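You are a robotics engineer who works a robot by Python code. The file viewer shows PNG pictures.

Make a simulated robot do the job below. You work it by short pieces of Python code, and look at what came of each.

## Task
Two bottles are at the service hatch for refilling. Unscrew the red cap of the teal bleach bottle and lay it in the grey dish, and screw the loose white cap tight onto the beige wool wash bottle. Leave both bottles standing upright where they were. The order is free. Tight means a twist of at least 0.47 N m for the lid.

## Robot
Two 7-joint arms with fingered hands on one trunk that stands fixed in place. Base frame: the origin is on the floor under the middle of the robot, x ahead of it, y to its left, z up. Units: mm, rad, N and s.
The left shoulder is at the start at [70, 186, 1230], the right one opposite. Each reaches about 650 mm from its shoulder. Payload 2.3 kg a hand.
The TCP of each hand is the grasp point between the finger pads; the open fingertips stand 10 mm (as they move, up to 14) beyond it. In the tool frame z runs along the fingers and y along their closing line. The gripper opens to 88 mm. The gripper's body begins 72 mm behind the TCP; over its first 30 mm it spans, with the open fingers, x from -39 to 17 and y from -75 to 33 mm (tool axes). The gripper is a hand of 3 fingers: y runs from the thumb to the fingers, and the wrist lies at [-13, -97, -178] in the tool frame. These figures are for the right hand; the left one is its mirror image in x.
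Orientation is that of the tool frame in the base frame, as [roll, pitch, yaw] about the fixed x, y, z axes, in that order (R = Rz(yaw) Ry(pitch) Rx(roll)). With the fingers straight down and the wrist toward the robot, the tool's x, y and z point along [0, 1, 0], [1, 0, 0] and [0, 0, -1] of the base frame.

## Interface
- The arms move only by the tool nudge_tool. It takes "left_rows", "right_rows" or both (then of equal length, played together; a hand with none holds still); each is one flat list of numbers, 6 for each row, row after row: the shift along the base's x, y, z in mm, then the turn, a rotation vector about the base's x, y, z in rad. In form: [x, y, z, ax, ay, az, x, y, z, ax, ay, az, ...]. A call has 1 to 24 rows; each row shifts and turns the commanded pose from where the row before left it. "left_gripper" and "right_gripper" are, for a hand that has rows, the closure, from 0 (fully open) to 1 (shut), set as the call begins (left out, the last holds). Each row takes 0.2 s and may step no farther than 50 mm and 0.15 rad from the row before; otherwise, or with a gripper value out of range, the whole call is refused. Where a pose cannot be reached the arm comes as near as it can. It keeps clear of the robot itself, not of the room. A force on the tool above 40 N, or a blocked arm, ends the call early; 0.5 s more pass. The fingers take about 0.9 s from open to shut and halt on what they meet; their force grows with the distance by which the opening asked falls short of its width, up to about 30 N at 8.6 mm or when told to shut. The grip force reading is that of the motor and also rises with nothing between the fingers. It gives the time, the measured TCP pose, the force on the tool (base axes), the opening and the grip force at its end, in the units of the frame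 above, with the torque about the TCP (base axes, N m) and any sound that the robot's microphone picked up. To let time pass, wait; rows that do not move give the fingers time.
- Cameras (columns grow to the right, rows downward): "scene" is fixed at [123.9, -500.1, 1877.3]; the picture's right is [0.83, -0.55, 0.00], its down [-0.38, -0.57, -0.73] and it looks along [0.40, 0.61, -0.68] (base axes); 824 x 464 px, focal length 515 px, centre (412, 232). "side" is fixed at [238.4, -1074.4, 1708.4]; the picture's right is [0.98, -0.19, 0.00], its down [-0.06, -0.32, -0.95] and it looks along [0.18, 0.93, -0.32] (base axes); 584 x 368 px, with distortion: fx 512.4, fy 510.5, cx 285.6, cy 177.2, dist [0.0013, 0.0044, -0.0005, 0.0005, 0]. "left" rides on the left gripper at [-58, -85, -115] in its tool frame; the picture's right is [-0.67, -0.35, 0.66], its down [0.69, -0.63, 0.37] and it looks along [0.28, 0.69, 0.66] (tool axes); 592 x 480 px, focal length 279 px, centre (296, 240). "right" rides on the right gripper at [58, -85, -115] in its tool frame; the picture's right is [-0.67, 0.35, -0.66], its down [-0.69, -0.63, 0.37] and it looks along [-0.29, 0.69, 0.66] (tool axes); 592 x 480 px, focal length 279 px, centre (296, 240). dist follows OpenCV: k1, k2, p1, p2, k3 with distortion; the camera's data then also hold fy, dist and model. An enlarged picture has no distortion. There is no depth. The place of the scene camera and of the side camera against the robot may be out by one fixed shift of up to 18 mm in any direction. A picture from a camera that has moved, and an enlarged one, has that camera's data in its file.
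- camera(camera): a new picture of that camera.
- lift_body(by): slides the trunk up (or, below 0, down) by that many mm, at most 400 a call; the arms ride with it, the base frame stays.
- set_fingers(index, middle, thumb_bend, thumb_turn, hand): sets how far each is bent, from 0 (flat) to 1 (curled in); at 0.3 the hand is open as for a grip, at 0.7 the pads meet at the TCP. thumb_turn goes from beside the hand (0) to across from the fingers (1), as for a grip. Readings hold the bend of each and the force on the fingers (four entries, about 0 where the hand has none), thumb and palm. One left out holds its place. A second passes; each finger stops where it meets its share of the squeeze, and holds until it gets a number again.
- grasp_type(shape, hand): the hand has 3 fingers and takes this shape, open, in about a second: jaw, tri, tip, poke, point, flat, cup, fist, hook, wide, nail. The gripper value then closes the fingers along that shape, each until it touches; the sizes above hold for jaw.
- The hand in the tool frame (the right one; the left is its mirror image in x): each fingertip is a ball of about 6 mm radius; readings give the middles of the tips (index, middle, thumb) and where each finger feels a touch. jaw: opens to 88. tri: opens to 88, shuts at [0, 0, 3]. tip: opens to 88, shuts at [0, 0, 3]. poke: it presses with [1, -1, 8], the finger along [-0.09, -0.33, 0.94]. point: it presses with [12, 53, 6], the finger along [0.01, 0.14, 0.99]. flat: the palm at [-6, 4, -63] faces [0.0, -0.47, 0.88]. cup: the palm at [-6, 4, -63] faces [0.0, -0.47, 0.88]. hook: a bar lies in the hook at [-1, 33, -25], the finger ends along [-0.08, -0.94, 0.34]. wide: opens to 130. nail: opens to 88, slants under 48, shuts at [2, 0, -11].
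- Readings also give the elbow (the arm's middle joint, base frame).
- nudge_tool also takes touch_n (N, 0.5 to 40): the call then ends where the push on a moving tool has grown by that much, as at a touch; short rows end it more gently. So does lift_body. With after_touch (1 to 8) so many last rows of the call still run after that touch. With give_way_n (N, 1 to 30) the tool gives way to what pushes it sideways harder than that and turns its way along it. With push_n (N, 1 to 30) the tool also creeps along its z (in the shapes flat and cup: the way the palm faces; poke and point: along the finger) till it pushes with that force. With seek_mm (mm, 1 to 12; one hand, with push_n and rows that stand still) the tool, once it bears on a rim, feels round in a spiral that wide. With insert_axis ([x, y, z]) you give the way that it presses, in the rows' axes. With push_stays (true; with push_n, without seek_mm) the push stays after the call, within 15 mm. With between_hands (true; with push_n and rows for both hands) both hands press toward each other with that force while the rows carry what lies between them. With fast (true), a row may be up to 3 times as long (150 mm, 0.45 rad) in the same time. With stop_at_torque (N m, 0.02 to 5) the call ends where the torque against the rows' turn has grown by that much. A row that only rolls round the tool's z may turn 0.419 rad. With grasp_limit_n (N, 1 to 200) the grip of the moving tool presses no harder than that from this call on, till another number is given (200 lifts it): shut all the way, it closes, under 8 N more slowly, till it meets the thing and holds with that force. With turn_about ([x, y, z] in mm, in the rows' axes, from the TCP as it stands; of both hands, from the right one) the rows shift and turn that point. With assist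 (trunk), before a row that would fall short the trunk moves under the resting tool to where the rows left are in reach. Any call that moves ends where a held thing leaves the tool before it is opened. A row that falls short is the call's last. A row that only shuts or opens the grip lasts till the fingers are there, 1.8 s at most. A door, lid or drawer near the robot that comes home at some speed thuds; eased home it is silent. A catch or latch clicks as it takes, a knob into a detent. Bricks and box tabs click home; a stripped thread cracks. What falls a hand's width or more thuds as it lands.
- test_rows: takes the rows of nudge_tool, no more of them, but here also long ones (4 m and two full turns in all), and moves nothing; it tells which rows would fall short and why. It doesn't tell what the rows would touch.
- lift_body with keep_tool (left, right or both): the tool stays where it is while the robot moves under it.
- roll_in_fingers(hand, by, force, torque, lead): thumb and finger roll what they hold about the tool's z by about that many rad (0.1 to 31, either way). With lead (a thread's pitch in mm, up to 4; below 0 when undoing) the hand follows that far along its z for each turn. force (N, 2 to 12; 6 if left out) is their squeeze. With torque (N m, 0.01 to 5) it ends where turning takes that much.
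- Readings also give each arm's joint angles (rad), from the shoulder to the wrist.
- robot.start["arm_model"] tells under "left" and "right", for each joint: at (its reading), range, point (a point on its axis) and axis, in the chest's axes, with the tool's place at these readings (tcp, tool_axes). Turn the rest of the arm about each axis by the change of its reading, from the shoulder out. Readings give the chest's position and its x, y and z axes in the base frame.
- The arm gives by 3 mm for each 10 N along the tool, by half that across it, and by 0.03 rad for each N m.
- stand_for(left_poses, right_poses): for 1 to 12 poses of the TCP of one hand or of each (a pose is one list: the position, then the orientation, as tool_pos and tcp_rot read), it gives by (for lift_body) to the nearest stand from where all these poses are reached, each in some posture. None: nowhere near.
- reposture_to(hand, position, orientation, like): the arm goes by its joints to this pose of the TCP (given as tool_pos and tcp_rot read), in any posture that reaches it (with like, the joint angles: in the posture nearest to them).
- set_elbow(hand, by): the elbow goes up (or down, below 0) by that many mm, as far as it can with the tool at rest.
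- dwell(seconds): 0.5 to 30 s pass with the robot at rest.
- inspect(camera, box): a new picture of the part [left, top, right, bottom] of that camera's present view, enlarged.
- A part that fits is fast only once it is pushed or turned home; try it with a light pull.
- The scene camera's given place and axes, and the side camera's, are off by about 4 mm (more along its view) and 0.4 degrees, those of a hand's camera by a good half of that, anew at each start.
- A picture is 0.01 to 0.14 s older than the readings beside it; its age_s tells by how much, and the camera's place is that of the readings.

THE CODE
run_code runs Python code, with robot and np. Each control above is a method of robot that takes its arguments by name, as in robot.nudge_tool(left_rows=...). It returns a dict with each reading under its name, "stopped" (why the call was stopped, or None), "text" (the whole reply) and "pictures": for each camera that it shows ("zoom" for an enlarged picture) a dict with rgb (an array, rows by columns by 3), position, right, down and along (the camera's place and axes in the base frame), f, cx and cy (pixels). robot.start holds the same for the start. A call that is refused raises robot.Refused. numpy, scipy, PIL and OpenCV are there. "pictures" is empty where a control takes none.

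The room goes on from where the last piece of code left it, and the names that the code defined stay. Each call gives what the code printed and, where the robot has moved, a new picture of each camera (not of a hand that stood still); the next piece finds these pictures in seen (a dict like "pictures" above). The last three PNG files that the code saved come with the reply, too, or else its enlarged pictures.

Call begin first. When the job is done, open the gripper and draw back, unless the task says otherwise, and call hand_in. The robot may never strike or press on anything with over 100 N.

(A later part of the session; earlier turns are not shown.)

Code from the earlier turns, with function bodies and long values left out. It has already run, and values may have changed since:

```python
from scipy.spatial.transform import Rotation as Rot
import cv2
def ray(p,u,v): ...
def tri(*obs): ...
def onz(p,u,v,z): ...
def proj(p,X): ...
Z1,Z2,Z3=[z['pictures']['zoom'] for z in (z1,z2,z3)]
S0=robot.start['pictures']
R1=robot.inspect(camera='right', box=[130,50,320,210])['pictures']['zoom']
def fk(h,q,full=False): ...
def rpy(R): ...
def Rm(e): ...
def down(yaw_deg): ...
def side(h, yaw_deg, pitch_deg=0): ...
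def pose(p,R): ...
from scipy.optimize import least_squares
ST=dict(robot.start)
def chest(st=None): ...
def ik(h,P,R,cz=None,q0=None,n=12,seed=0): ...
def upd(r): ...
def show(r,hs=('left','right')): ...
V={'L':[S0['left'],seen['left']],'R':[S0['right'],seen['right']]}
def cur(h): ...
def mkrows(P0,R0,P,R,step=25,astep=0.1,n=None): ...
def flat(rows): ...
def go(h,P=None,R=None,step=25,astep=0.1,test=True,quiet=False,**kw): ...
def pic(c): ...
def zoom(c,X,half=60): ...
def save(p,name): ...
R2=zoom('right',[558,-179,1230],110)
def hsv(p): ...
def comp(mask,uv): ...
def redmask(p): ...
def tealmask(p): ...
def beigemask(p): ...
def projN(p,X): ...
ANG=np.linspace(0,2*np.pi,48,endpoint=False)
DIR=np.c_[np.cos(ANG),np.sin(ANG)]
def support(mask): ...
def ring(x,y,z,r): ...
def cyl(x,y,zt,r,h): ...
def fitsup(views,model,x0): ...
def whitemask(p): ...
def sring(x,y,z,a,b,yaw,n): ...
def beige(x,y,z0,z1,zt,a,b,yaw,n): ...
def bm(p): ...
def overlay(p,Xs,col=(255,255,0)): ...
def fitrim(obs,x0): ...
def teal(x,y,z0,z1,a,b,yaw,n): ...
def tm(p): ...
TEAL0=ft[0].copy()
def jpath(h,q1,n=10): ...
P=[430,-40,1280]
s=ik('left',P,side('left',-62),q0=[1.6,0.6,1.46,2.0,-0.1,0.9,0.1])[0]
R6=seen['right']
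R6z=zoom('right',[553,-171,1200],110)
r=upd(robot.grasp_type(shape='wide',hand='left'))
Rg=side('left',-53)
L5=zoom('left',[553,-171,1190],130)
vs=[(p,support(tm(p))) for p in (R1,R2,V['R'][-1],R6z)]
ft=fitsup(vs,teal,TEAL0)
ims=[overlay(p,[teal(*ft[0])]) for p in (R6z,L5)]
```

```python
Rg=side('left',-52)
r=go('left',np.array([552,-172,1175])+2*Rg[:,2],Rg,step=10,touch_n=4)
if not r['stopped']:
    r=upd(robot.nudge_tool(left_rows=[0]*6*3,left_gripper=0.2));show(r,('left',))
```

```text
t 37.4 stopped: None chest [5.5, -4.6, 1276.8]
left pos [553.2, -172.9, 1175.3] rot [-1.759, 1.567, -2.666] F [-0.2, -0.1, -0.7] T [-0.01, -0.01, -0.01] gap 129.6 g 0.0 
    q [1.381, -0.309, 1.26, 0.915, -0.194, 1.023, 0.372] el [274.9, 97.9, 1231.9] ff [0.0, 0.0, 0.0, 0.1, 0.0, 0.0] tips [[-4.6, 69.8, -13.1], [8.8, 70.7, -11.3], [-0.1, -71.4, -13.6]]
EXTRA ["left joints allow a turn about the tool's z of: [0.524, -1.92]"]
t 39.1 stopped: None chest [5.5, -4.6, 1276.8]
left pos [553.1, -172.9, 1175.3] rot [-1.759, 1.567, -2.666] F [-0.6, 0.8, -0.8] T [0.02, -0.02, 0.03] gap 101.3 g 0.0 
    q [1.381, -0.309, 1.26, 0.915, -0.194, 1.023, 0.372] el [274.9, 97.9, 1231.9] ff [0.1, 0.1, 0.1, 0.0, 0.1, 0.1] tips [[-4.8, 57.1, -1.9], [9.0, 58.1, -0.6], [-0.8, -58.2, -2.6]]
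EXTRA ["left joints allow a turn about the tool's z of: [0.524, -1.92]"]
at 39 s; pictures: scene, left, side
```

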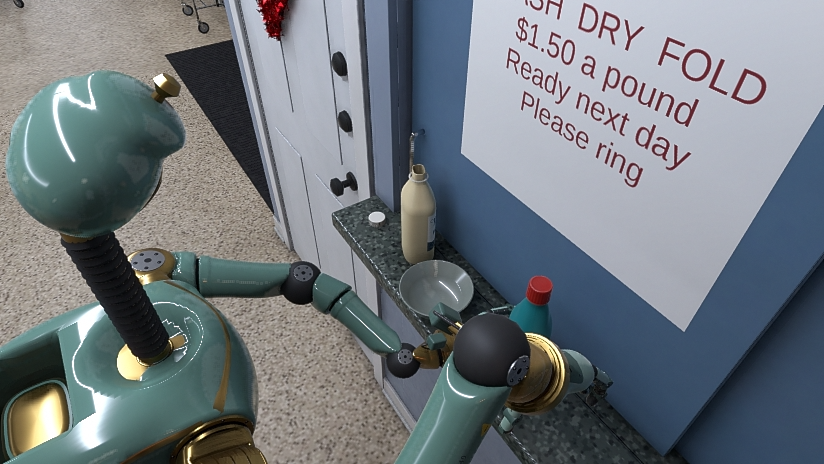

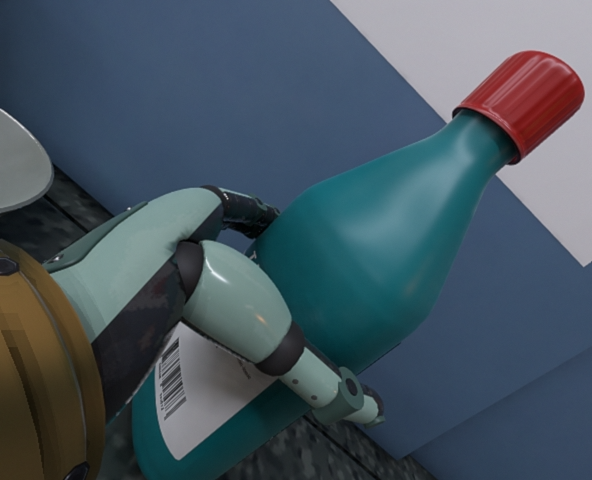

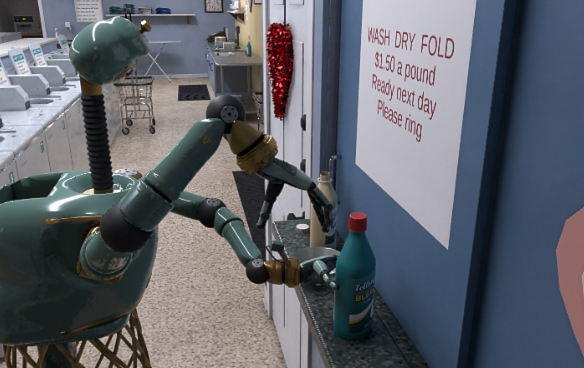

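```python
def redfit(cams=('right','left'),x0=[553,-171,1315]):
    vs=[]
    for c in cams:
        p=pic(c);vs.append((p,support(comp(redmask(p),proj(p,np.array(x0)-[0,0,15])))))
    return fitsup(vs,lambda x,y,z:cyl(x,y,z,17.2,29),x0)
print(redfit())
r=upd(robot.nudge_tool(left_rows=[0]*6*8,left_gripper=1,grasp_limit_n=5));show(r,('left',))
print(redfit())
```

```text
(array([ 554.1, -172.2, 1316. ]), array([1.12, 5.19]))
t 41.7 stopped: None chest [6.4, -3.4, 1276.9]
left pos [552.5, -171.5, 1175.8] rot [-1.052, 1.566, -1.957] F [-0.1, 0.5, 0.2] T [0.01, -0.02, -0.01] gap 87.5 g 4.4 
    q [1.381, -0.311, 1.26, 0.911, -0.192, 1.023, 0.372] el [279.5, 96.0, 1230.9] ff [4.9, 1.4, 0.1, 0.0, 5.1, 0.0] tips [[-4.3, 49.7, 2.2], [8.8, 47.6, 4.5], [0.3, -50.0, 1.5]]
EXTRA ['left_touch: [[-5.3, 38.3, -16.4], [8.6, 42.9, 2.7], [-1.4, -42.4, -10.3]]', "left joints allow a turn about the tool's z of: [0.349, -1.92]"]
(array([ 554.3, -176.8, 1316.1]), array([1.32, 5.36]))
at 42 s; pictures: scene, left, side
```

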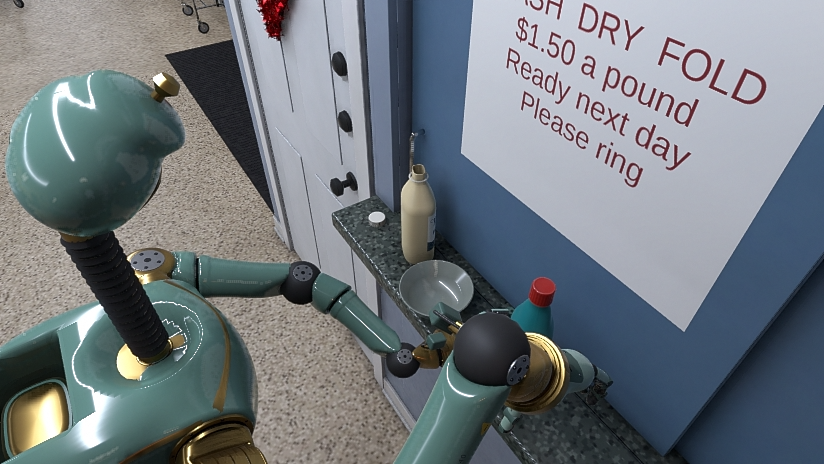

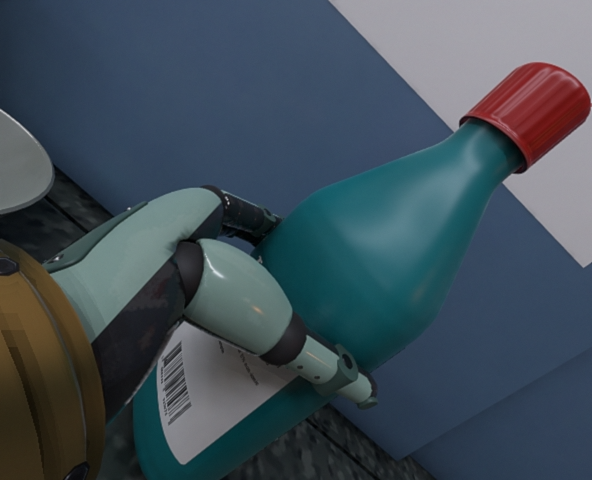

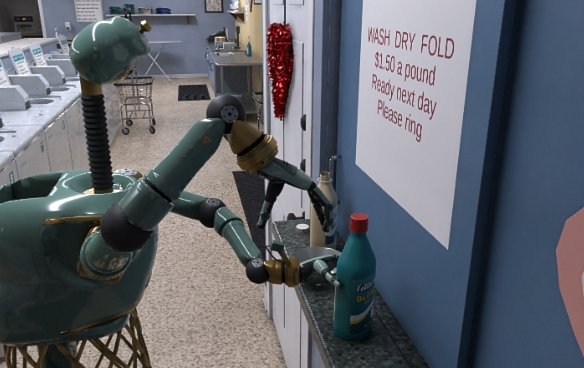

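```python
R7=zoom('right',[553,-171,1200],110)
Z4=robot.inspect(camera='side', box=[250,150,430,360])['pictures']['zoom']
a=overlay(R7,[teal(*ft[0])]);b=overlay(R6z,[teal(*ft[0])])
save(np.hstack([b,a]),'cmp')
A=np.asarray(Z3['rgb']).astype('uint8');B=np.asarray(Z4['rgb']).astype('uint8')
save(cv2.resize(np.hstack([A[90:360,240:400],B[90:360,240:400]]),None,fx=3,fy=3,interpolation=cv2.INTER_CUBIC),'cmp2')
```

```text
at 42 s; pictures: cmp.png, cmp2.png
```

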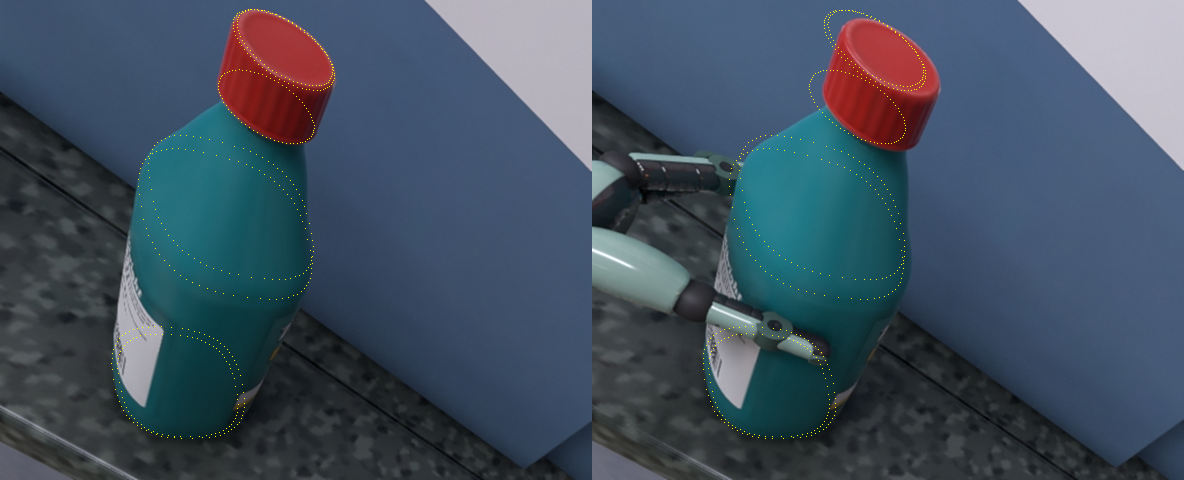

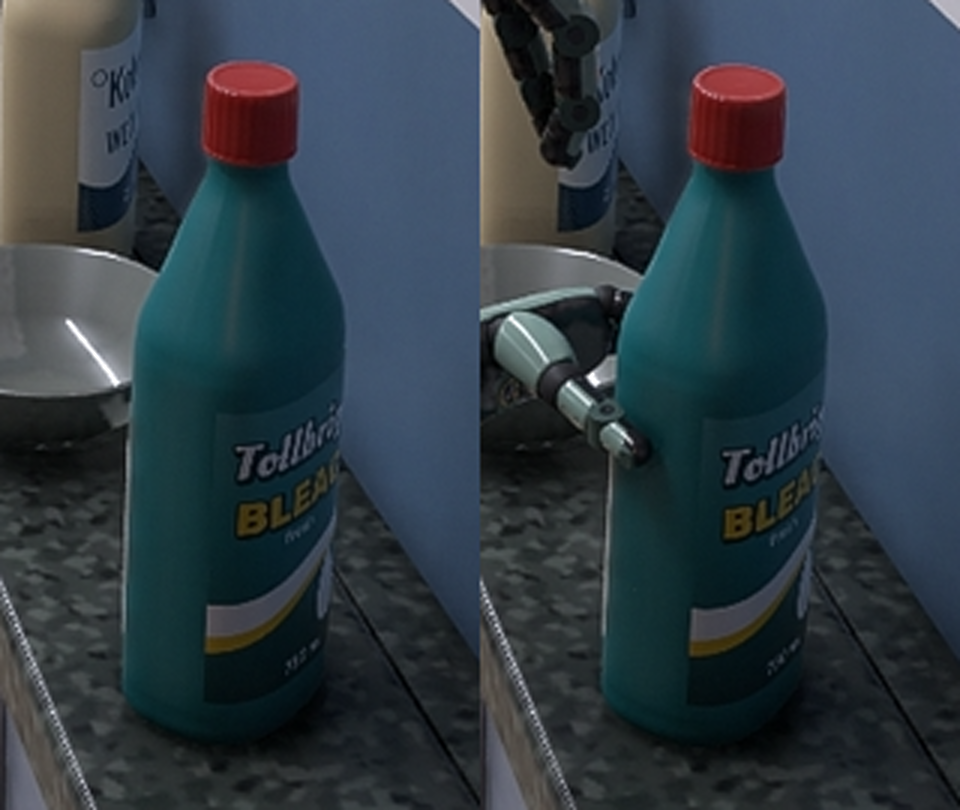

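```python
def capR(x0=[553,-171,1315.5],z=1315.5):
    p=pic('right');vs=[(p,support(comp(redmask(p),proj(p,np.array(x0)-[0,0,15]))))]
    return fitsup(vs,lambda x,y:cyl(x,y,z,17.2,29),x0[:2])
print(capR())
for g in (15,200):
    r=upd(robot.nudge_tool(left_rows=[0]*6*4,left_gripper=1,grasp_limit_n=g));show(r,('left',))
    print(capR())
```

```text
(array([ 555.3, -175.7]), array([0.87]))
t 42.9 stopped: None chest [6.4, -2.9, 1276.9]
left pos [552.2, -172.0, 1175.1] rot [-0.799, 1.565, -1.705] F [0.8, 1.1, 1.2] T [-0.04, -0.03, 0.01] gap 81.1 g 15.5 
    q [1.379, -0.316, 1.258, 0.904, -0.194, 1.023, 0.372] el [274.2, 93.8, 1228.4] ff [13.3, 4.8, 0.1, 0.0, 15.9, 0.0] tips [[-4.9, 48.5, 2.9], [9.2, 46.9, 3.3], [-0.4, -48.9, 2.1]]
EXTRA ['left_touch: [[-7.3, 37.9, -15.6], [9.0, 43.8, 2.8], [-0.7, -41.7, -10.1]]', "left joints allow a turn about the tool's z of: [0.349, -1.92]"]
(array([ 553.9, -176.9]), array([0.88]))
t 43.7 stopped: None chest [4.9, -2.8, 1276.1]
left pos [552.2, -171.8, 1175.0] rot [-0.807, 1.569, -1.715] F [1.7, 2.8, 2.8] T [-0.01, -0.05, 0.01] gap 80.4 g 29.9 
    q [1.377, -0.318, 1.258, 0.901, -0.194, 1.019, 0.372] el [274.2, 93.8, 1228.4] ff [26.7, 9.7, 0.0, 0.0, 33.4, 0.1] tips [[-5.2, 48.1, 2.6], [9.4, 45.8, 4.2], [-0.4, -48.9, 2.1]]
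EXTRA ['left_touch: [[-5.5, 38.5, -15.3], [9.9, 43.1, 3.8], [-1.0, -42.4, -9.2]]', "left joints allow a turn about the tool's z of: [0.349, -1.92]"]
(array([ 554.8, -177.4]), array([0.9]))
at 44 s; pictures: scene, left, side
```

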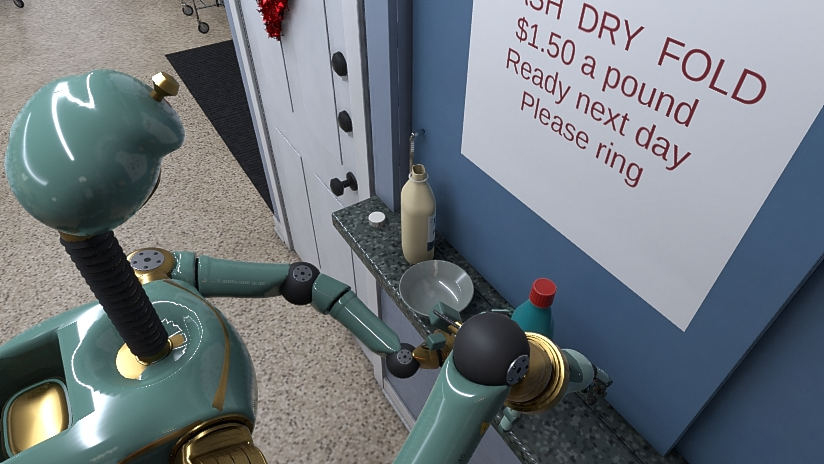

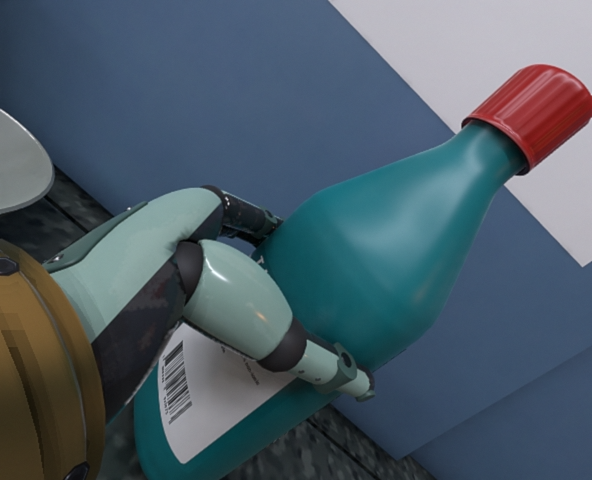

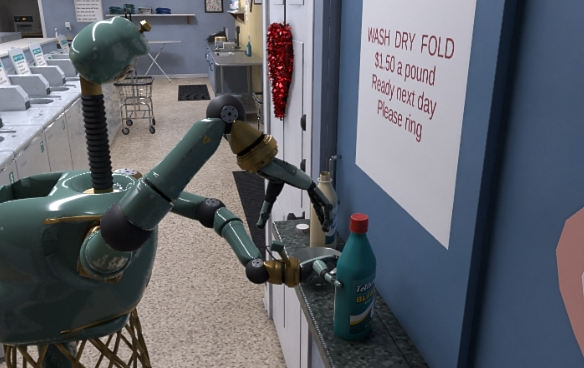

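```python
def rel(h,d=(0,0,0),w=(0,0,0),n=1,hold=0,quiet=False,**kw):
    rows=[list(map(float,np.r_[d,w]/n))]*n+[[0.]*6]*hold
    r=upd(robot.nudge_tool(**{h+'_rows':flat(rows)},**kw))
    if not quiet or r['stopped']: show(r,(h,))
    return r
r=rel('left',(-1,3,8),np.array([-0.95,-0.3,0])*0.024,n=4,hold=4)
r=rel('left',(-25,8,0),n=6,hold=4)
```

```text
t 45.4 stopped: None chest [7.9, -4.4, 1276.9]
left pos [552.1, -169.6, 1182.2] rot [-0.696, 1.547, -1.602] F [-0.1, 0.4, -7.2] T [0.0, -0.03, 0.0] gap 78.6 g 29.8 
    q [1.4, -0.276, 1.271, 0.984, -0.192, 1.056, 0.38] el [280.2, 102.9, 1231.8] ff [20.9, 11.2, 0.1, 0.1, 33.0, 0.0] tips [[-5.5, 45.5, 2.6], [10.6, 46.8, 4.1], [1.3, -46.0, 2.1]]
EXTRA ['left_touch: [[-6.0, 39.4, -14.9], [10.9, 43.1, 2.7], [-0.2, -42.4, -9.1]]', "left joints allow a turn about the tool's z of: [0.524, -2.094]"]
t 47.5 stopped: None chest [7.7, -4.0, 1276.9]
left pos [527.3, -162.8, 1184.6] rot [-0.742, 1.548, -1.649] F [0.4, 0.2, -6.4] T [-0.02, -0.02, -0.01] gap 79.0 g 29.8 
    q [1.419, -0.197, 1.269, 1.225, -0.183, 1.215, 0.356] el [287.8, 119.6, 1235.9] ff [20.2, 11.7, 0.0, 0.0, 33.1, 0.0] tips [[-3.7, 46.0, 3.6], [10.6, 46.8, 4.1], [1.8, -47.0, 1.7]]
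EXTRA ['left_touch: [[-5.1, 38.7, -13.3], [11.6, 43.5, 2.6], [1.8, -40.6, -9.1]]', "left joints allow a turn about the tool's z of: [1.222, -2.793]"]
at 48 s; pictures: scene, left, side
```

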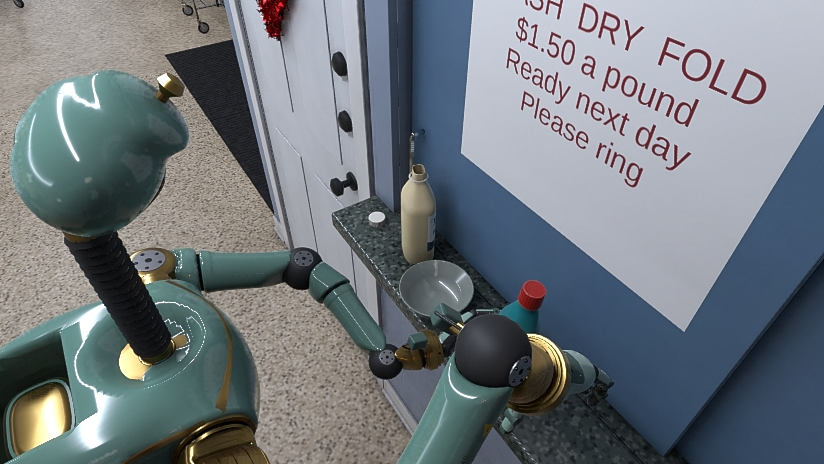

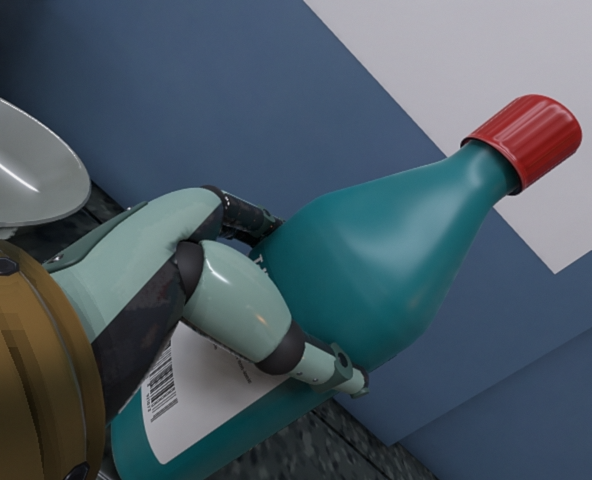

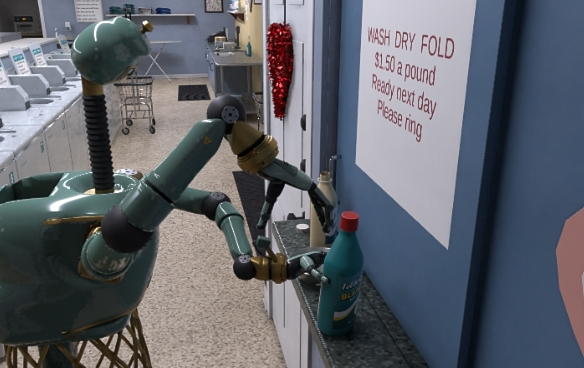

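```python
pc=tri((S0['right'],352,141),(V['R'][1],332,156),(V['R'][2],321,154),(R6,302,127),(seen['left'],554,273));print('poster R',pc)
KP=dict(red=[553.6,-171.2,1315.5],white=[554.2,331.5,1066],neck=[584.6,198.4,1275.5],corner=[479.5,416.3,1051],pl=[655.8,157.8,1312.3],pr=pc[0])
obsS=[(Z1,679,361,'red'),(Z2,414,92,'red'),(Z1,317,214,'white'),(Z1,409,107,'neck'),(Z1,218,206,'corner'),(Z1,503,72,'pl'),(Z2,806,222,'pr')]
obsD=[(Z3,324,115,'red'),(Z3,226,134,'white'),(Z3,266,42,'neck'),(Z3,174,128,'corner'),(Z3,320,25,'pl'),(Z3,483,176,'pr')]
def adj(p,x):
    q=dict(p);R=Rot.from_rotvec(x[3:6]).as_matrix();q['position']=np.array(p['position'])+x[:3]
    for k in('right','down','along'): q[k]=R@np.array(p[k])
    return q
def f(x):
    o=[]
    for obs,xx in ((obsS,np.r_[x[:3]+x[3:6],x[6:9]]),(obsD,np.r_[x[:3]+x[9:12],x[12:15]])):
        for p,u,v,k in obs: o+=list((proj(adj(p,xx),KP[k])-[u,v])/1.5)
    return np.r_[o,x[:3]/12,x[3:6]/4,x[6:9]/0.007,x[9:12]/4,x[12:15]/0.007]
s=least_squares(f,np.zeros(15));x=s.x;print(np.round(x,4));print(np.round(s.fun[:26]*1.5,1))
CAL={'scene':np.r_[x[:3]+x[3:6],x[6:9]],'side':np.r_[x[:3]+x[9:12],x[12:15]]}
def zoomc(c,X,half=60):
    p=zoom(c,X,half);return adj(p,CAL[c]) if c in CAL else p
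TB=np.array(ft[0])
def tealT(x,y,z,ax,ay,yaw):
    X=teal(0,0,1049.5,1213,34.5,42,yaw,2.7)-[0,0,1175]
    return X@Rot.from_rotvec(np.radians([ax,ay,0])).as_matrix().T+[x,y,z]
def tm2(p,c):
    m=comp(tealmask(p),proj(p,np.array(c)+[0,0,65]))|comp(redmask(p),proj(p,np.array(c)+[0,0,125]));return m
def tealfit(c=[527,-163,1183]):
    ps=[zoomc('right',np.array(c)+[0,0,20],125),zoomc('side',c,75)]
    vs=[(p,support(tm2(p,c))) for p in ps]
    o=fitsup(vs,lambda x,y,z,ax,ay:tealT(x,y,z,ax,ay,-48),list(c)+[0,0]);print('teal pose',o)
    ims=[overlay(p,[tealT(*o[0],-48)]) for p in ps]
    h=max(i.shape[0] for i in ims);save(np.hstack([np.pad(i,((0,h-i.shape[0]),(0,0),(0,0))) for i in ims]),'fitt')
    return o[0]
o=tealfit()
```

```text
poster R (array([ 658.9, -338.2, 1314. ]), [0.8, 2.8, 0.3, 0.9, 2.9])
[ 3.49530e+00  1.61654e+01  7.16960e+00  3.71000e-01  1.88440e+00
  1.30060e+00 -9.80000e-03  2.40000e-03  1.10000e-02  1.75000e-02
 -8.83000e-02 -5.04000e-01 -2.10000e-03  1.10000e-03  2.40000e-03]
[-0.6 -0.5 -0.4 -1.5 -1.8 -0.5 -0.2  3.1  1.  -1.2  0.1  1.2  1.2  0.
  0.1  0.  -0.5  0.9 -0.6  0.9  0.7 -1.6 -0.2  0.1  0.3 -0.3]
teal pose (array([ 528.8, -164.3, 1178.6,    4.4,    3.1]), array([3.73, 1.14]))
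at 48 s; pictures: fitt.png
```

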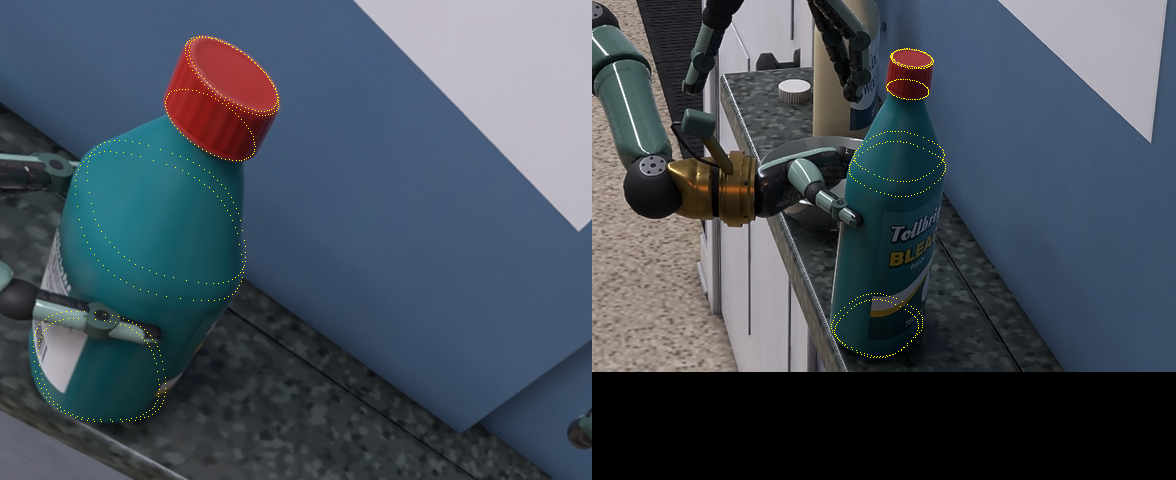

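```python
r=rel('left',(1,-1,3),np.radians([-4.4,-3.1,0])*0.6,n=4,hold=1)
r=rel('left',(0,0,-12),n=12,touch_n=5)
r=upd(robot.dwell(seconds=0.5));show(r,('left',))
o=tealfit([528,-163,1177])
```

```text
t 48.7 stopped: None chest [7.6, -4.0, 1276.9]
left pos [528.5, -162.7, 1186.6] rot [-0.171, 1.499, -1.078] F [0.2, -0.3, -5.8] T [-0.01, 0.03, 0.0] gap 79.0 g 30.1 
    q [1.4, -0.211, 1.257, 1.185, -0.244, 1.213, 0.419] el [285.3, 117.0, 1232.9] ff [19.8, 12.2, 0.0, 0.0, 32.8, 0.0] tips [[-3.7, 46.0, 3.6], [10.5, 46.7, 3.8], [2.4, -44.8, 2.0]]
EXTRA ['left_touch: [[-4.6, 39.3, -13.4], [10.3, 44.0, 3.3], [1.3, -40.8, -8.7]]', "left joints allow a turn about the tool's z of: [0.873, -2.793]"]
t 51.6 stopped: stopped in row 12 (left hand): the force on the tool changed by as much as was asked; the commanded pose now lies on the row's line, as far along as the tool got chest [6.8, -2.4, 1276.5]
left pos [528.6, -163.4, 1178.3] rot [-0.148, 1.5, -1.055] F [0.2, 1.1, -2.8] T [0.08, -0.04, 0.03] gap 78.9 g 30.5 
    q [1.377, -0.229, 1.239, 1.143, -0.26, 1.199, 0.438] el [282.2, 114.0, 1225.5] ff [19.3, 12.5, 0.1, 0.0, 31.9, 0.0] tips [[-3.2, 47.1, 3.1], [10.5, 46.7, 3.8], [-1.1, -44.9, 1.9]]
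EXTRA ['left_touch: [[-5.2, 39.1, -13.9], [10.2, 43.1, 2.9], [-1.1, -40.5, -8.8]]', "left joints allow a turn about the tool's z of: [0.873, -2.618]", "stopped in row 12 (left hand): the force on the tool changed by as much as was asked; the commanded pose now lies on the row's line, as far along as the tool got"]
t 52.1 stopped: None chest [6.8, -3.2, 1277.4]
left pos [527.7, -161.9, 1177.8] rot [-0.12, 1.498, -1.025] F [0.1, 1.5, -1.8] T [0.09, -0.08, 0.0] gap 79.0 g 29.9 
    q [1.377, -0.227, 1.239, 1.145, -0.262, 1.201, 0.44] el [282.2, 114.0, 1225.5] ff [19.5, 12.7, 0.0, 0.0, 32.2, 0.1] tips [[-3.2, 47.1, 3.1], [10.5, 46.7, 3.8], [0.6, -45.6, 1.9]]
EXTRA ['left_touch: [[-4.9, 39.2, -13.6], [10.7, 44.4, 3.0], [-0.9, -41.4, -8.4]]']
teal pose (array([ 530. , -162.8, 1173.6,    1.6,    1.6]), array([0.93, 2.51]))
at 52 s; pictures: scene, left, side, fitt.png
```

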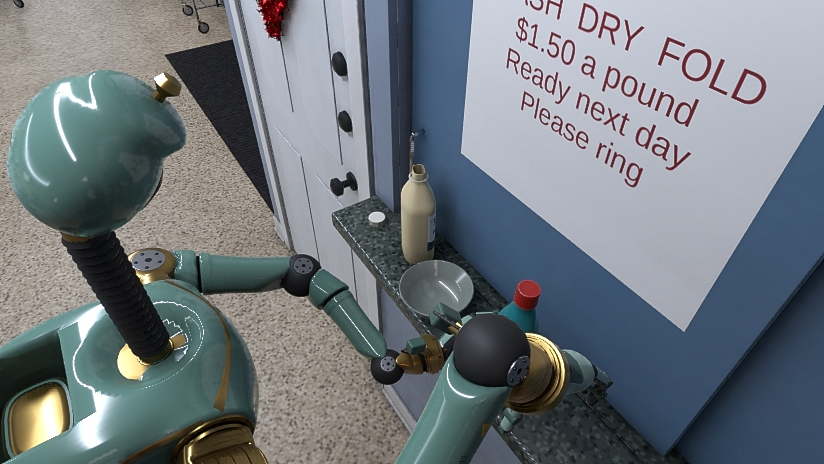

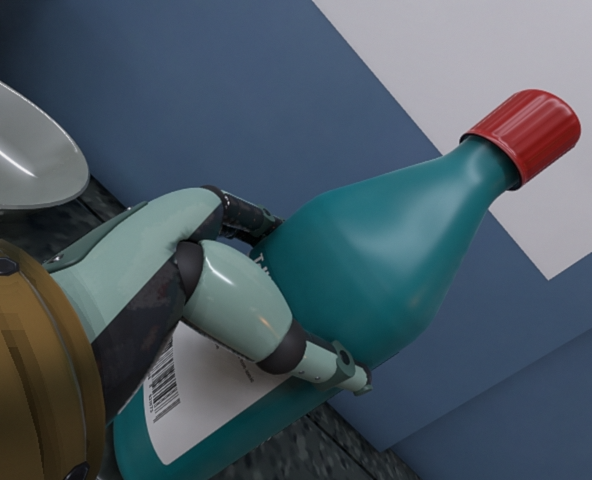

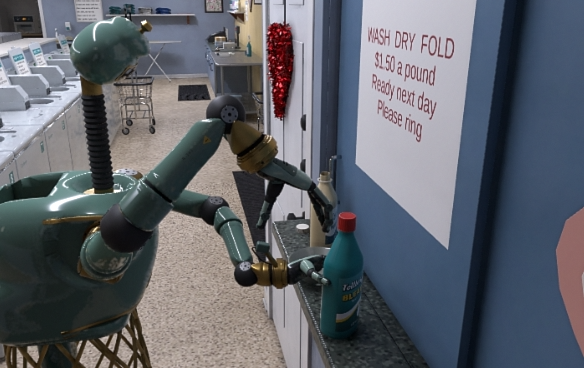

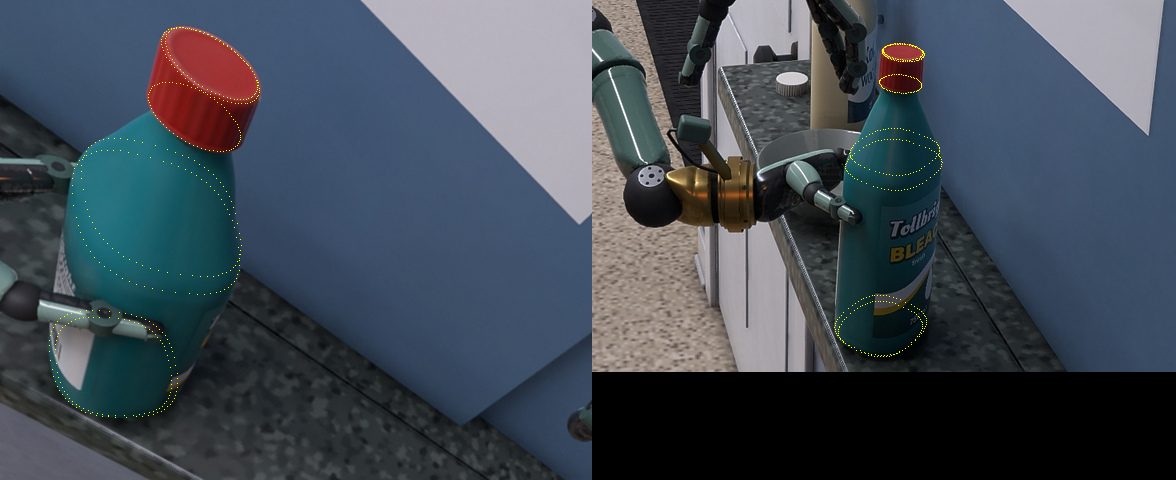

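```python
r=rel('left',(-2.5,3,-2.5),n=5,hold=4)
o=tealfit([528,-160,1175])
```

```text
t 54.0 stopped: None chest [4.5, -2.2, 1277.2]
left pos [522.8, -159.3, 1176.6] rot [-0.155, 1.497, -1.062] F [-1.1, 2.4, 1.0] T [0.02, 0.03, 0.01] gap 80.1 g 30.3 
    q [1.374, -0.216, 1.234, 1.164, -0.265, 1.211, 0.443] el [285.4, 115.2, 1223.9] ff [18.2, 12.7, 0.1, 0.0, 31.7, 0.0] tips [[-5.4, 47.3, 2.8], [9.8, 46.9, 4.1], [0.6, -45.6, 1.9]]
EXTRA ['left_touch: [[-6.4, 40.5, -13.5], [9.6, 43.8, 4.1], [-0.5, -40.7, -9.1]]', "left joints allow a turn about the tool's z of: [0.873, -2.793]"]
teal pose (array([ 5.272e+02, -1.597e+02,  1.173e+03,  1.000e-01,  4.000e-01]), array([0.78, 1.46]))
at 54 s; pictures: scene, left, side, fitt.png
```

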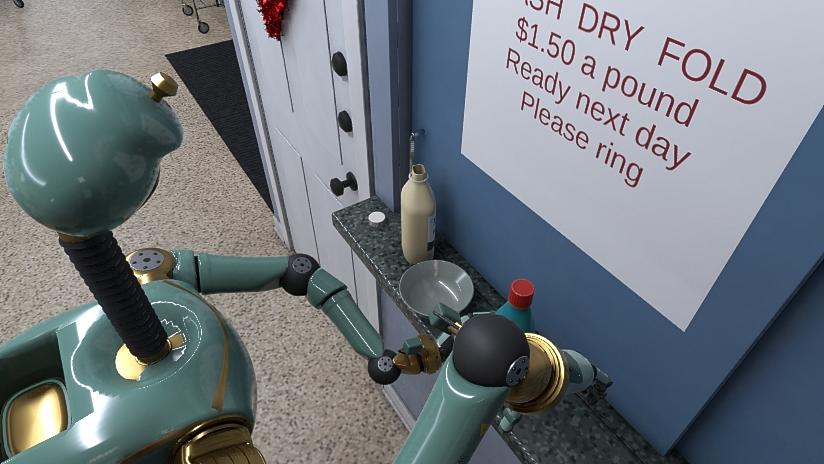

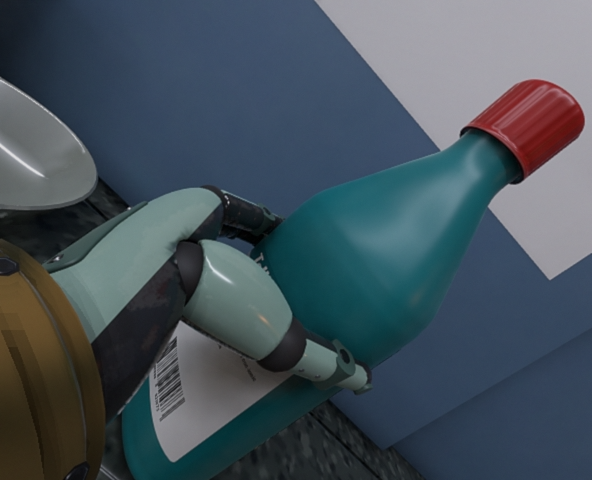

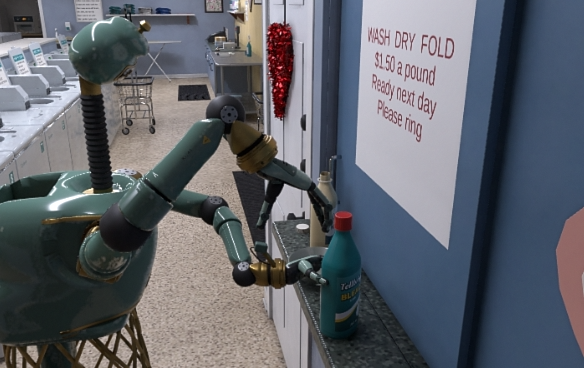

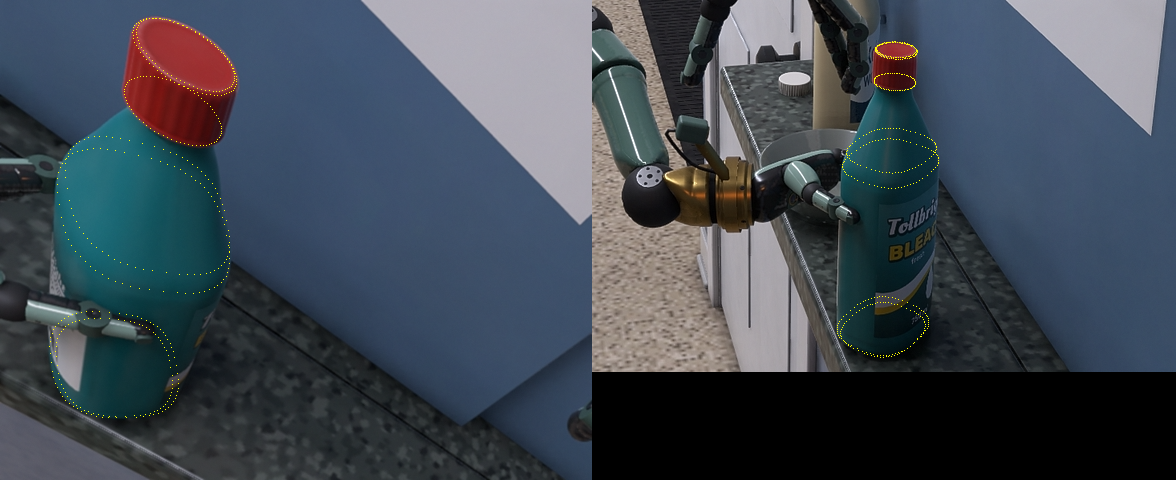

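```python
go('right',[524,-245,1312],down(0))
print(capR([528,-160,1314.5],1314.5))
go('right',[527,-160,1308],down(0),step=8,touch_n=3)
Rz=zoom('right',[528,-160,1300],70)
save(overlay(Rz,[cyl(528,-160,1314.5,17.2,29)]),'cap')
```

```text
t 56.7 stopped: None chest [7.0, -3.1, 1276.3]
right pos [526.3, -242.7, 1315.3] rot [-3.138, -0.003, 1.568] F [0.6, 0.4, 0.4] T [-0.02, -0.02, -0.01] gap 87.5 g 0.1 
    q [2.285, 0.536, 1.161, 0.841, -1.272, -1.333, 0.262] el [234.0, -286.1, 1406.0] ff [0.1, 0.0, 0.0, 0.1, 0.1, 0.0] tips [[4.8, 48.8, 1.8], [-9.2, 50.2, 3.5], [0.0, -50.5, 0.2]]
EXTRA ['left_touch: [[-6.2, 39.5, -13.5], [8.6, 44.3, 2.9], [-0.9, -41.0, -8.2]]', "right joints allow a turn about the tool's z of: [0.873, -0.349]"]
(array([ 526.1, -162.8]), array([0.38]))
t 60.4 stopped: None chest [6.2, -1.4, 1276.9]
right pos [525.8, -160.1, 1305.6] rot [-3.141, 0.003, 1.573] F [-0.6, 0.4, -0.1] T [-0.02, -0.01, -0.01] gap 87.5 g 0.0 
    q [2.278, 0.398, 1.185, 0.97, -1.316, -1.304, 0.524] el [244.1, -254.8, 1411.8] ff [0.0, 0.0, 0.1, 0.0, 0.0, 0.0] tips [[4.8, 48.8, 1.8], [-9.2, 50.2, 3.5], [0.0, -50.5, 0.2]]
EXTRA ['left_touch: [[-5.2, 40.5, -14.0], [9.5, 43.8, 3.7], [-0.7, -41.0, -9.6]]', "right joints allow a turn about the tool's z of: [0.698, -0.698]"]
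at 60 s; pictures: scene, right, side, cap.png
```

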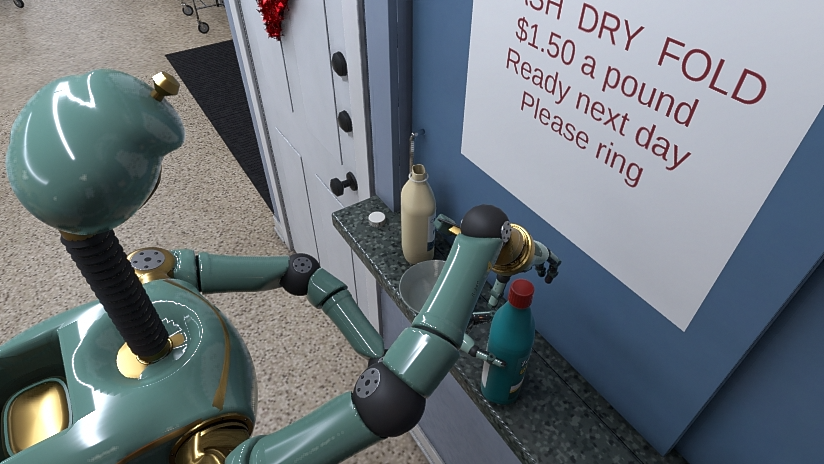

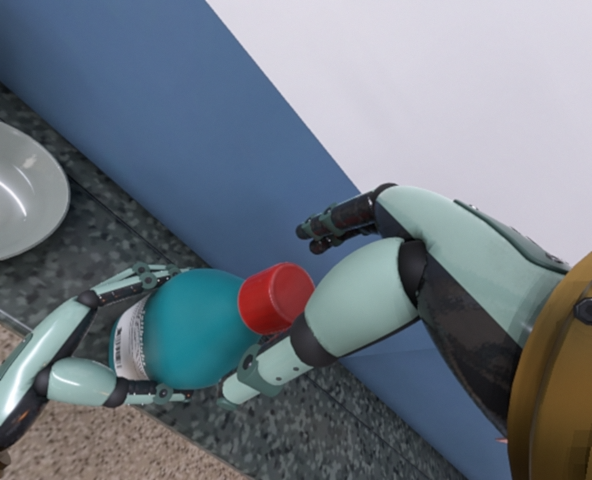

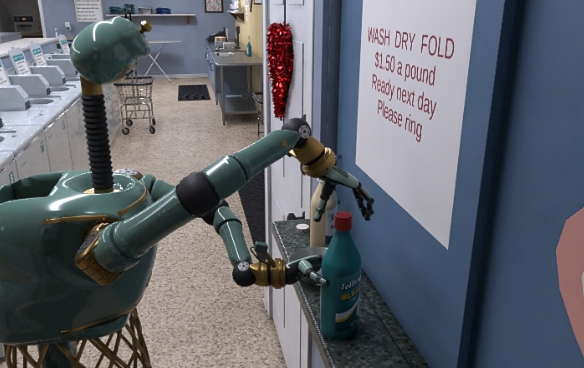

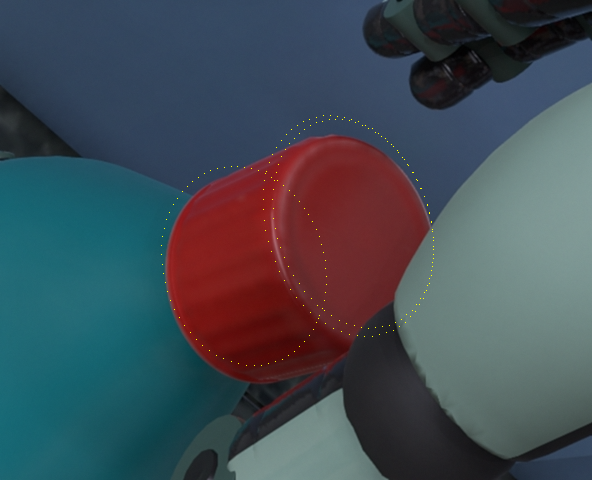

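```python
def fitsup2(p,mask,model,x0,a0,a1):
    s=support(mask);deg=np.degrees(ANG);sel=((deg-a0)%360)<=((a1-a0)%360)
    def f(x):
        X=model(*x);dist=np.linalg.norm(X.mean(0)-np.array(p['position']))
        return (((projN(p,X)@DIR.T).max(0)-s)*dist/p['f'])[sel]
    r=least_squares(f,x0,loss='soft_l1');return np.round(r.x,1),round(float(np.sqrt((r.fun**2).mean())),2)
m=comp(redmask(Rz),(280,260))
print(fitsup2(Rz,m,lambda x,y:cyl(x,y,1314.5,17.2,29),[528,-160],85,345))
print(fitsup2(Rz,m,lambda x,y,z:cyl(x,y,z,17.2,29),[528,-160,1314],85,345))
print(fitsup2(Rz,m,lambda x,y,r,h:cyl(x,y,1314.5,r,h),[528,-160,17,29],85,345))
```

```text
(array([ 525.6, -162.2]), 0.86)
(array([ 525.5, -162.2, 1314.6]), 0.85)
(array([ 523.6, -161.7,   18.6,   22.9]), 0.46)
at 60 s; pictures: none, as the robot has not moved
```

```python
def yaw_of(h):
    R=cur(h)[1];return float(np.degrees(np.arctan2(R[1,1],R[0,1])))
r=upd(robot.nudge_tool(right_rows=[0]*6*2,right_gripper=0.35))
go('right',[525.4,-161.5,1306],down(-28),astep=0.08)
r=rel('right',n=6,right_gripper=1,grasp_limit_n=5);show(r,('left',))
```

```text
t 63.6 stopped: None chest [6.4, -1.1, 1276.9]
right pos [526.1, -160.7, 1307.9] rot [3.139, 0.001, 1.086] F [0.2, -0.1, 0.9] T [-0.02, 0.03, 0.0] gap 58.7 g 0.0 
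    q [2.32, 0.213, 1.023, 0.871, -1.354, -1.449, 0.997] el [245.9, -215.2, 1420.8] ff [0.0, 0.0, 0.0, 0.1, 0.1, 0.1] tips [[4.2, 34.2, 2.8], [-9.3, 35.1, 3.0], [0.4, -34.6, 3.1]]
EXTRA ['left_touch: [[-6.0, 39.9, -13.9], [8.8, 44.2, 3.9], [0.9, -40.7, -8.7]]', "right joints allow a turn about the tool's z of: [0.349, -1.047]"]
t 66.3 stopped: None chest [6.6, -1.2, 1276.8]
right pos [527.1, -159.4, 1307.0] rot [3.138, 0.004, 1.087] F [0.1, -0.6, 0.5] T [0.01, -0.01, -0.02] gap 29.8 g 4.0 
    q [2.318, 0.211, 1.023, 0.869, -1.354, -1.445, 0.997] el [246.8, -216.9, 1421.7] ff [2.8, 2.5, 0.0, 0.0, 4.9, 0.1] tips [[4.4, 24.0, 3.6], [-9.8, 23.2, 2.7], [0.0, -19.1, 2.3]]
EXTRA ['left_touch: [[-6.0, 40.3, -13.4], [9.5, 44.0, 4.2], [-0.8, -41.2, -8.9]]', 'right_touch: [[4.8, 21.0, 3.0], [-8.6, 19.5, 2.7], [0.3, -13.6, 3.0]]', "right joints allow a turn about the tool's z of: [0.349, -1.047]"]
t 66.3 stopped: None chest [6.6, -1.2, 1276.8]
left pos [523.1, -159.1, 1176.6] rot [-0.162, 1.499, -1.071] F [-1.5, 1.4, 1.7] T [0.0, 0.07, 0.03] gap 79.8 g 29.6 
    q [1.374, -0.22, 1.236, 1.168, -0.262, 1.216, 0.44] el [283.8, 115.5, 1226.6] ff [16.6, 13.2, 0.1, 0.0, 30.5, 0.0] tips [[-5.4, 47.3, 2.8], [9.5, 47.5, 3.8], [0.6, -45.6, 1.9]]
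EXTRA ['left_touch: [[-6.0, 40.3, -13.4], [9.5, 44.0, 4.2], [-0.8, -41.2, -8.9]]', 'right_touch: [[4.8, 21.0, 3.0], [-8.6, 19.5, 2.7], [0.3, -13.6, 3.0]]', "right joints allow a turn about the tool's z of: [0.349, -1.047]"]
at 66 s; pictures: scene, right, side
```

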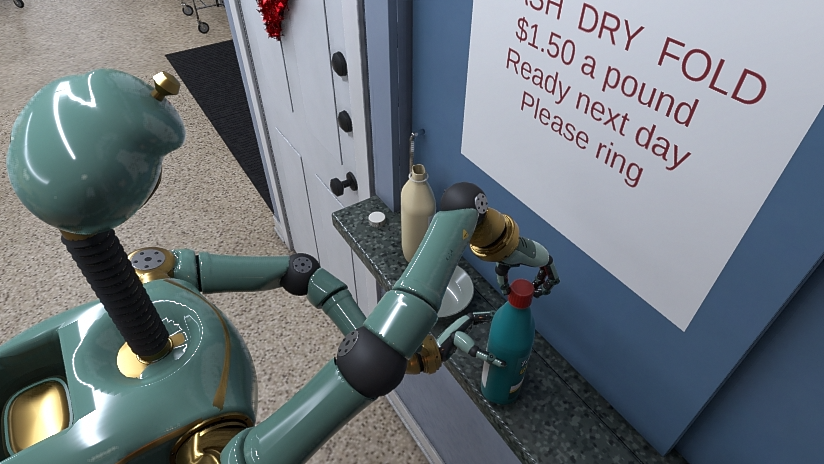

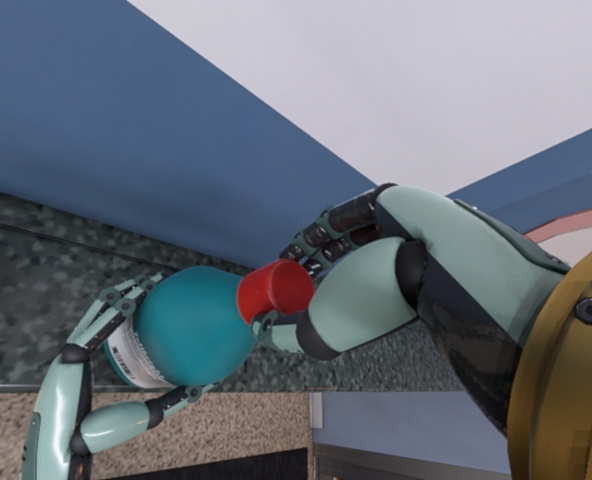

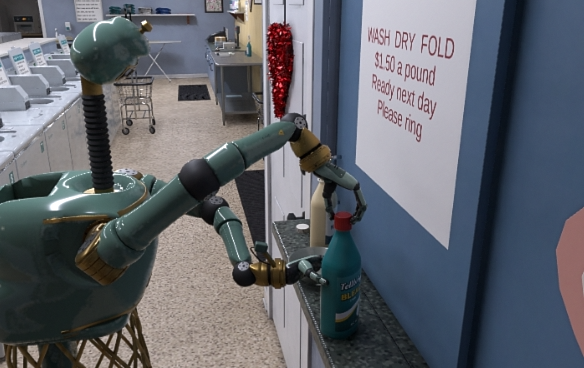

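```python
def brief(r,h='right',o='left'):
    print(r['stopped'] and r['stopped'][:90],'|',h,r[h+'_tool_pos'],'yaw %.1f'%yaw_of(h),'F',r[h+'_wrist_force'],'T',r[h+'_ft_torque'],'gap',r[h+'_finger_gap'],'g',r[h+'_grasp_force'],'touch',r.get(h+'_touch'),'\n     ',o,'F',r[o+'_wrist_force'],'T',r[o+'_ft_torque'],'gap',r[o+'_finger_gap'],r[o+'_finger forces'],[l for l in r['text'].split('\n') if 'sound' in l or 'heard' in l or 'micro' in l])
Ry=cur('right')[1][:,1]
r=rel('right',2.0*Ry,n=2,hold=2,quiet=True);brief(r)
r=rel('right',n=4,right_gripper=1,grasp_limit_n=200,quiet=True);brief(r)
for i in range(3):
    r=rel('right',(0,0,0),(0,0,0.07),n=3,hold=2,stop_at_torque=1.2,quiet=True);brief(r)
    if r['stopped']: break
```

```text
None | right [529.1, -161.4, 1307.2] yaw -27.7 F [-1.6, 0.4, -1.0] T [-0.03, 0.0, 0.02] gap 29.9 g 5.3 touch [[4.3, 19.1, 2.6], [-7.6, 19.4, 3.3], [0.1, -15.0, 2.7]] 
      left F [1.4, 0.6, 2.0] T [0.0, 0.06, 0.0] gap 79.7 [16.7, 13.8, 0.1, 0.1, 30.4, 0.0] []
None | right [529.1, -161.4, 1307.1] yaw -27.7 F [-1.5, 0.8, 0.2] T [0.03, 0.0, 0.05] gap 25.7 g 21.5 touch [[5.4, 19.9, 2.8], [-7.8, 19.0, 3.4], [-0.1, -13.7, 2.3]] 
      left F [1.2, -0.9, 3.1] T [0.02, 0.02, -0.05] gap 79.7 [16.4, 13.6, 0.1, 0.0, 30.3, 0.0] []
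None | right [529.5, -161.4, 1307.1] yaw -24.1 F [-2.5, 0.0, -0.3] T [-0.01, 0.02, -0.03] gap 25.5 g 29.6 touch [[5.2, 18.8, 3.0], [-8.5, 18.2, 3.6], [2.2, -13.4, 3.0]] 
      left F [2.7, 1.3, 2.1] T [-0.04, 0.08, 0.06] gap 79.7 [16.9, 13.8, 0.0, 0.0, 29.8, 0.1] []
None | right [529.2, -161.5, 1306.9] yaw -20.2 F [-1.9, -1.0, 0.3] T [-0.03, -0.05, -0.14] gap 24.8 g 30.4 touch [[5.4, 18.6, 3.6], [-8.2, 19.2, 3.0], [3.0, -14.5, 2.1]] 
      left F [2.2, 0.5, 2.1] T [-0.07, 0.1, 0.18] gap 79.7 [17.0, 14.0, 0.0, 0.0, 29.4, 0.0] []
None | right [529.1, -161.8, 1307.0] yaw -16.4 F [-3.1, -0.7, 0.2] T [0.0, -0.02, -0.26] gap 24.9 g 29.8 touch [[5.1, 18.8, 3.1], [-7.8, 18.6, 3.0], [2.3, -14.3, 1.6]] 
      left F [1.0, -0.4, 1.6] T [-0.02, 0.07, 0.25] gap 79.7 [17.1, 14.1, 0.1, 0.0, 29.1, 0.0] []
at 73 s; pictures: scene, right, side
```

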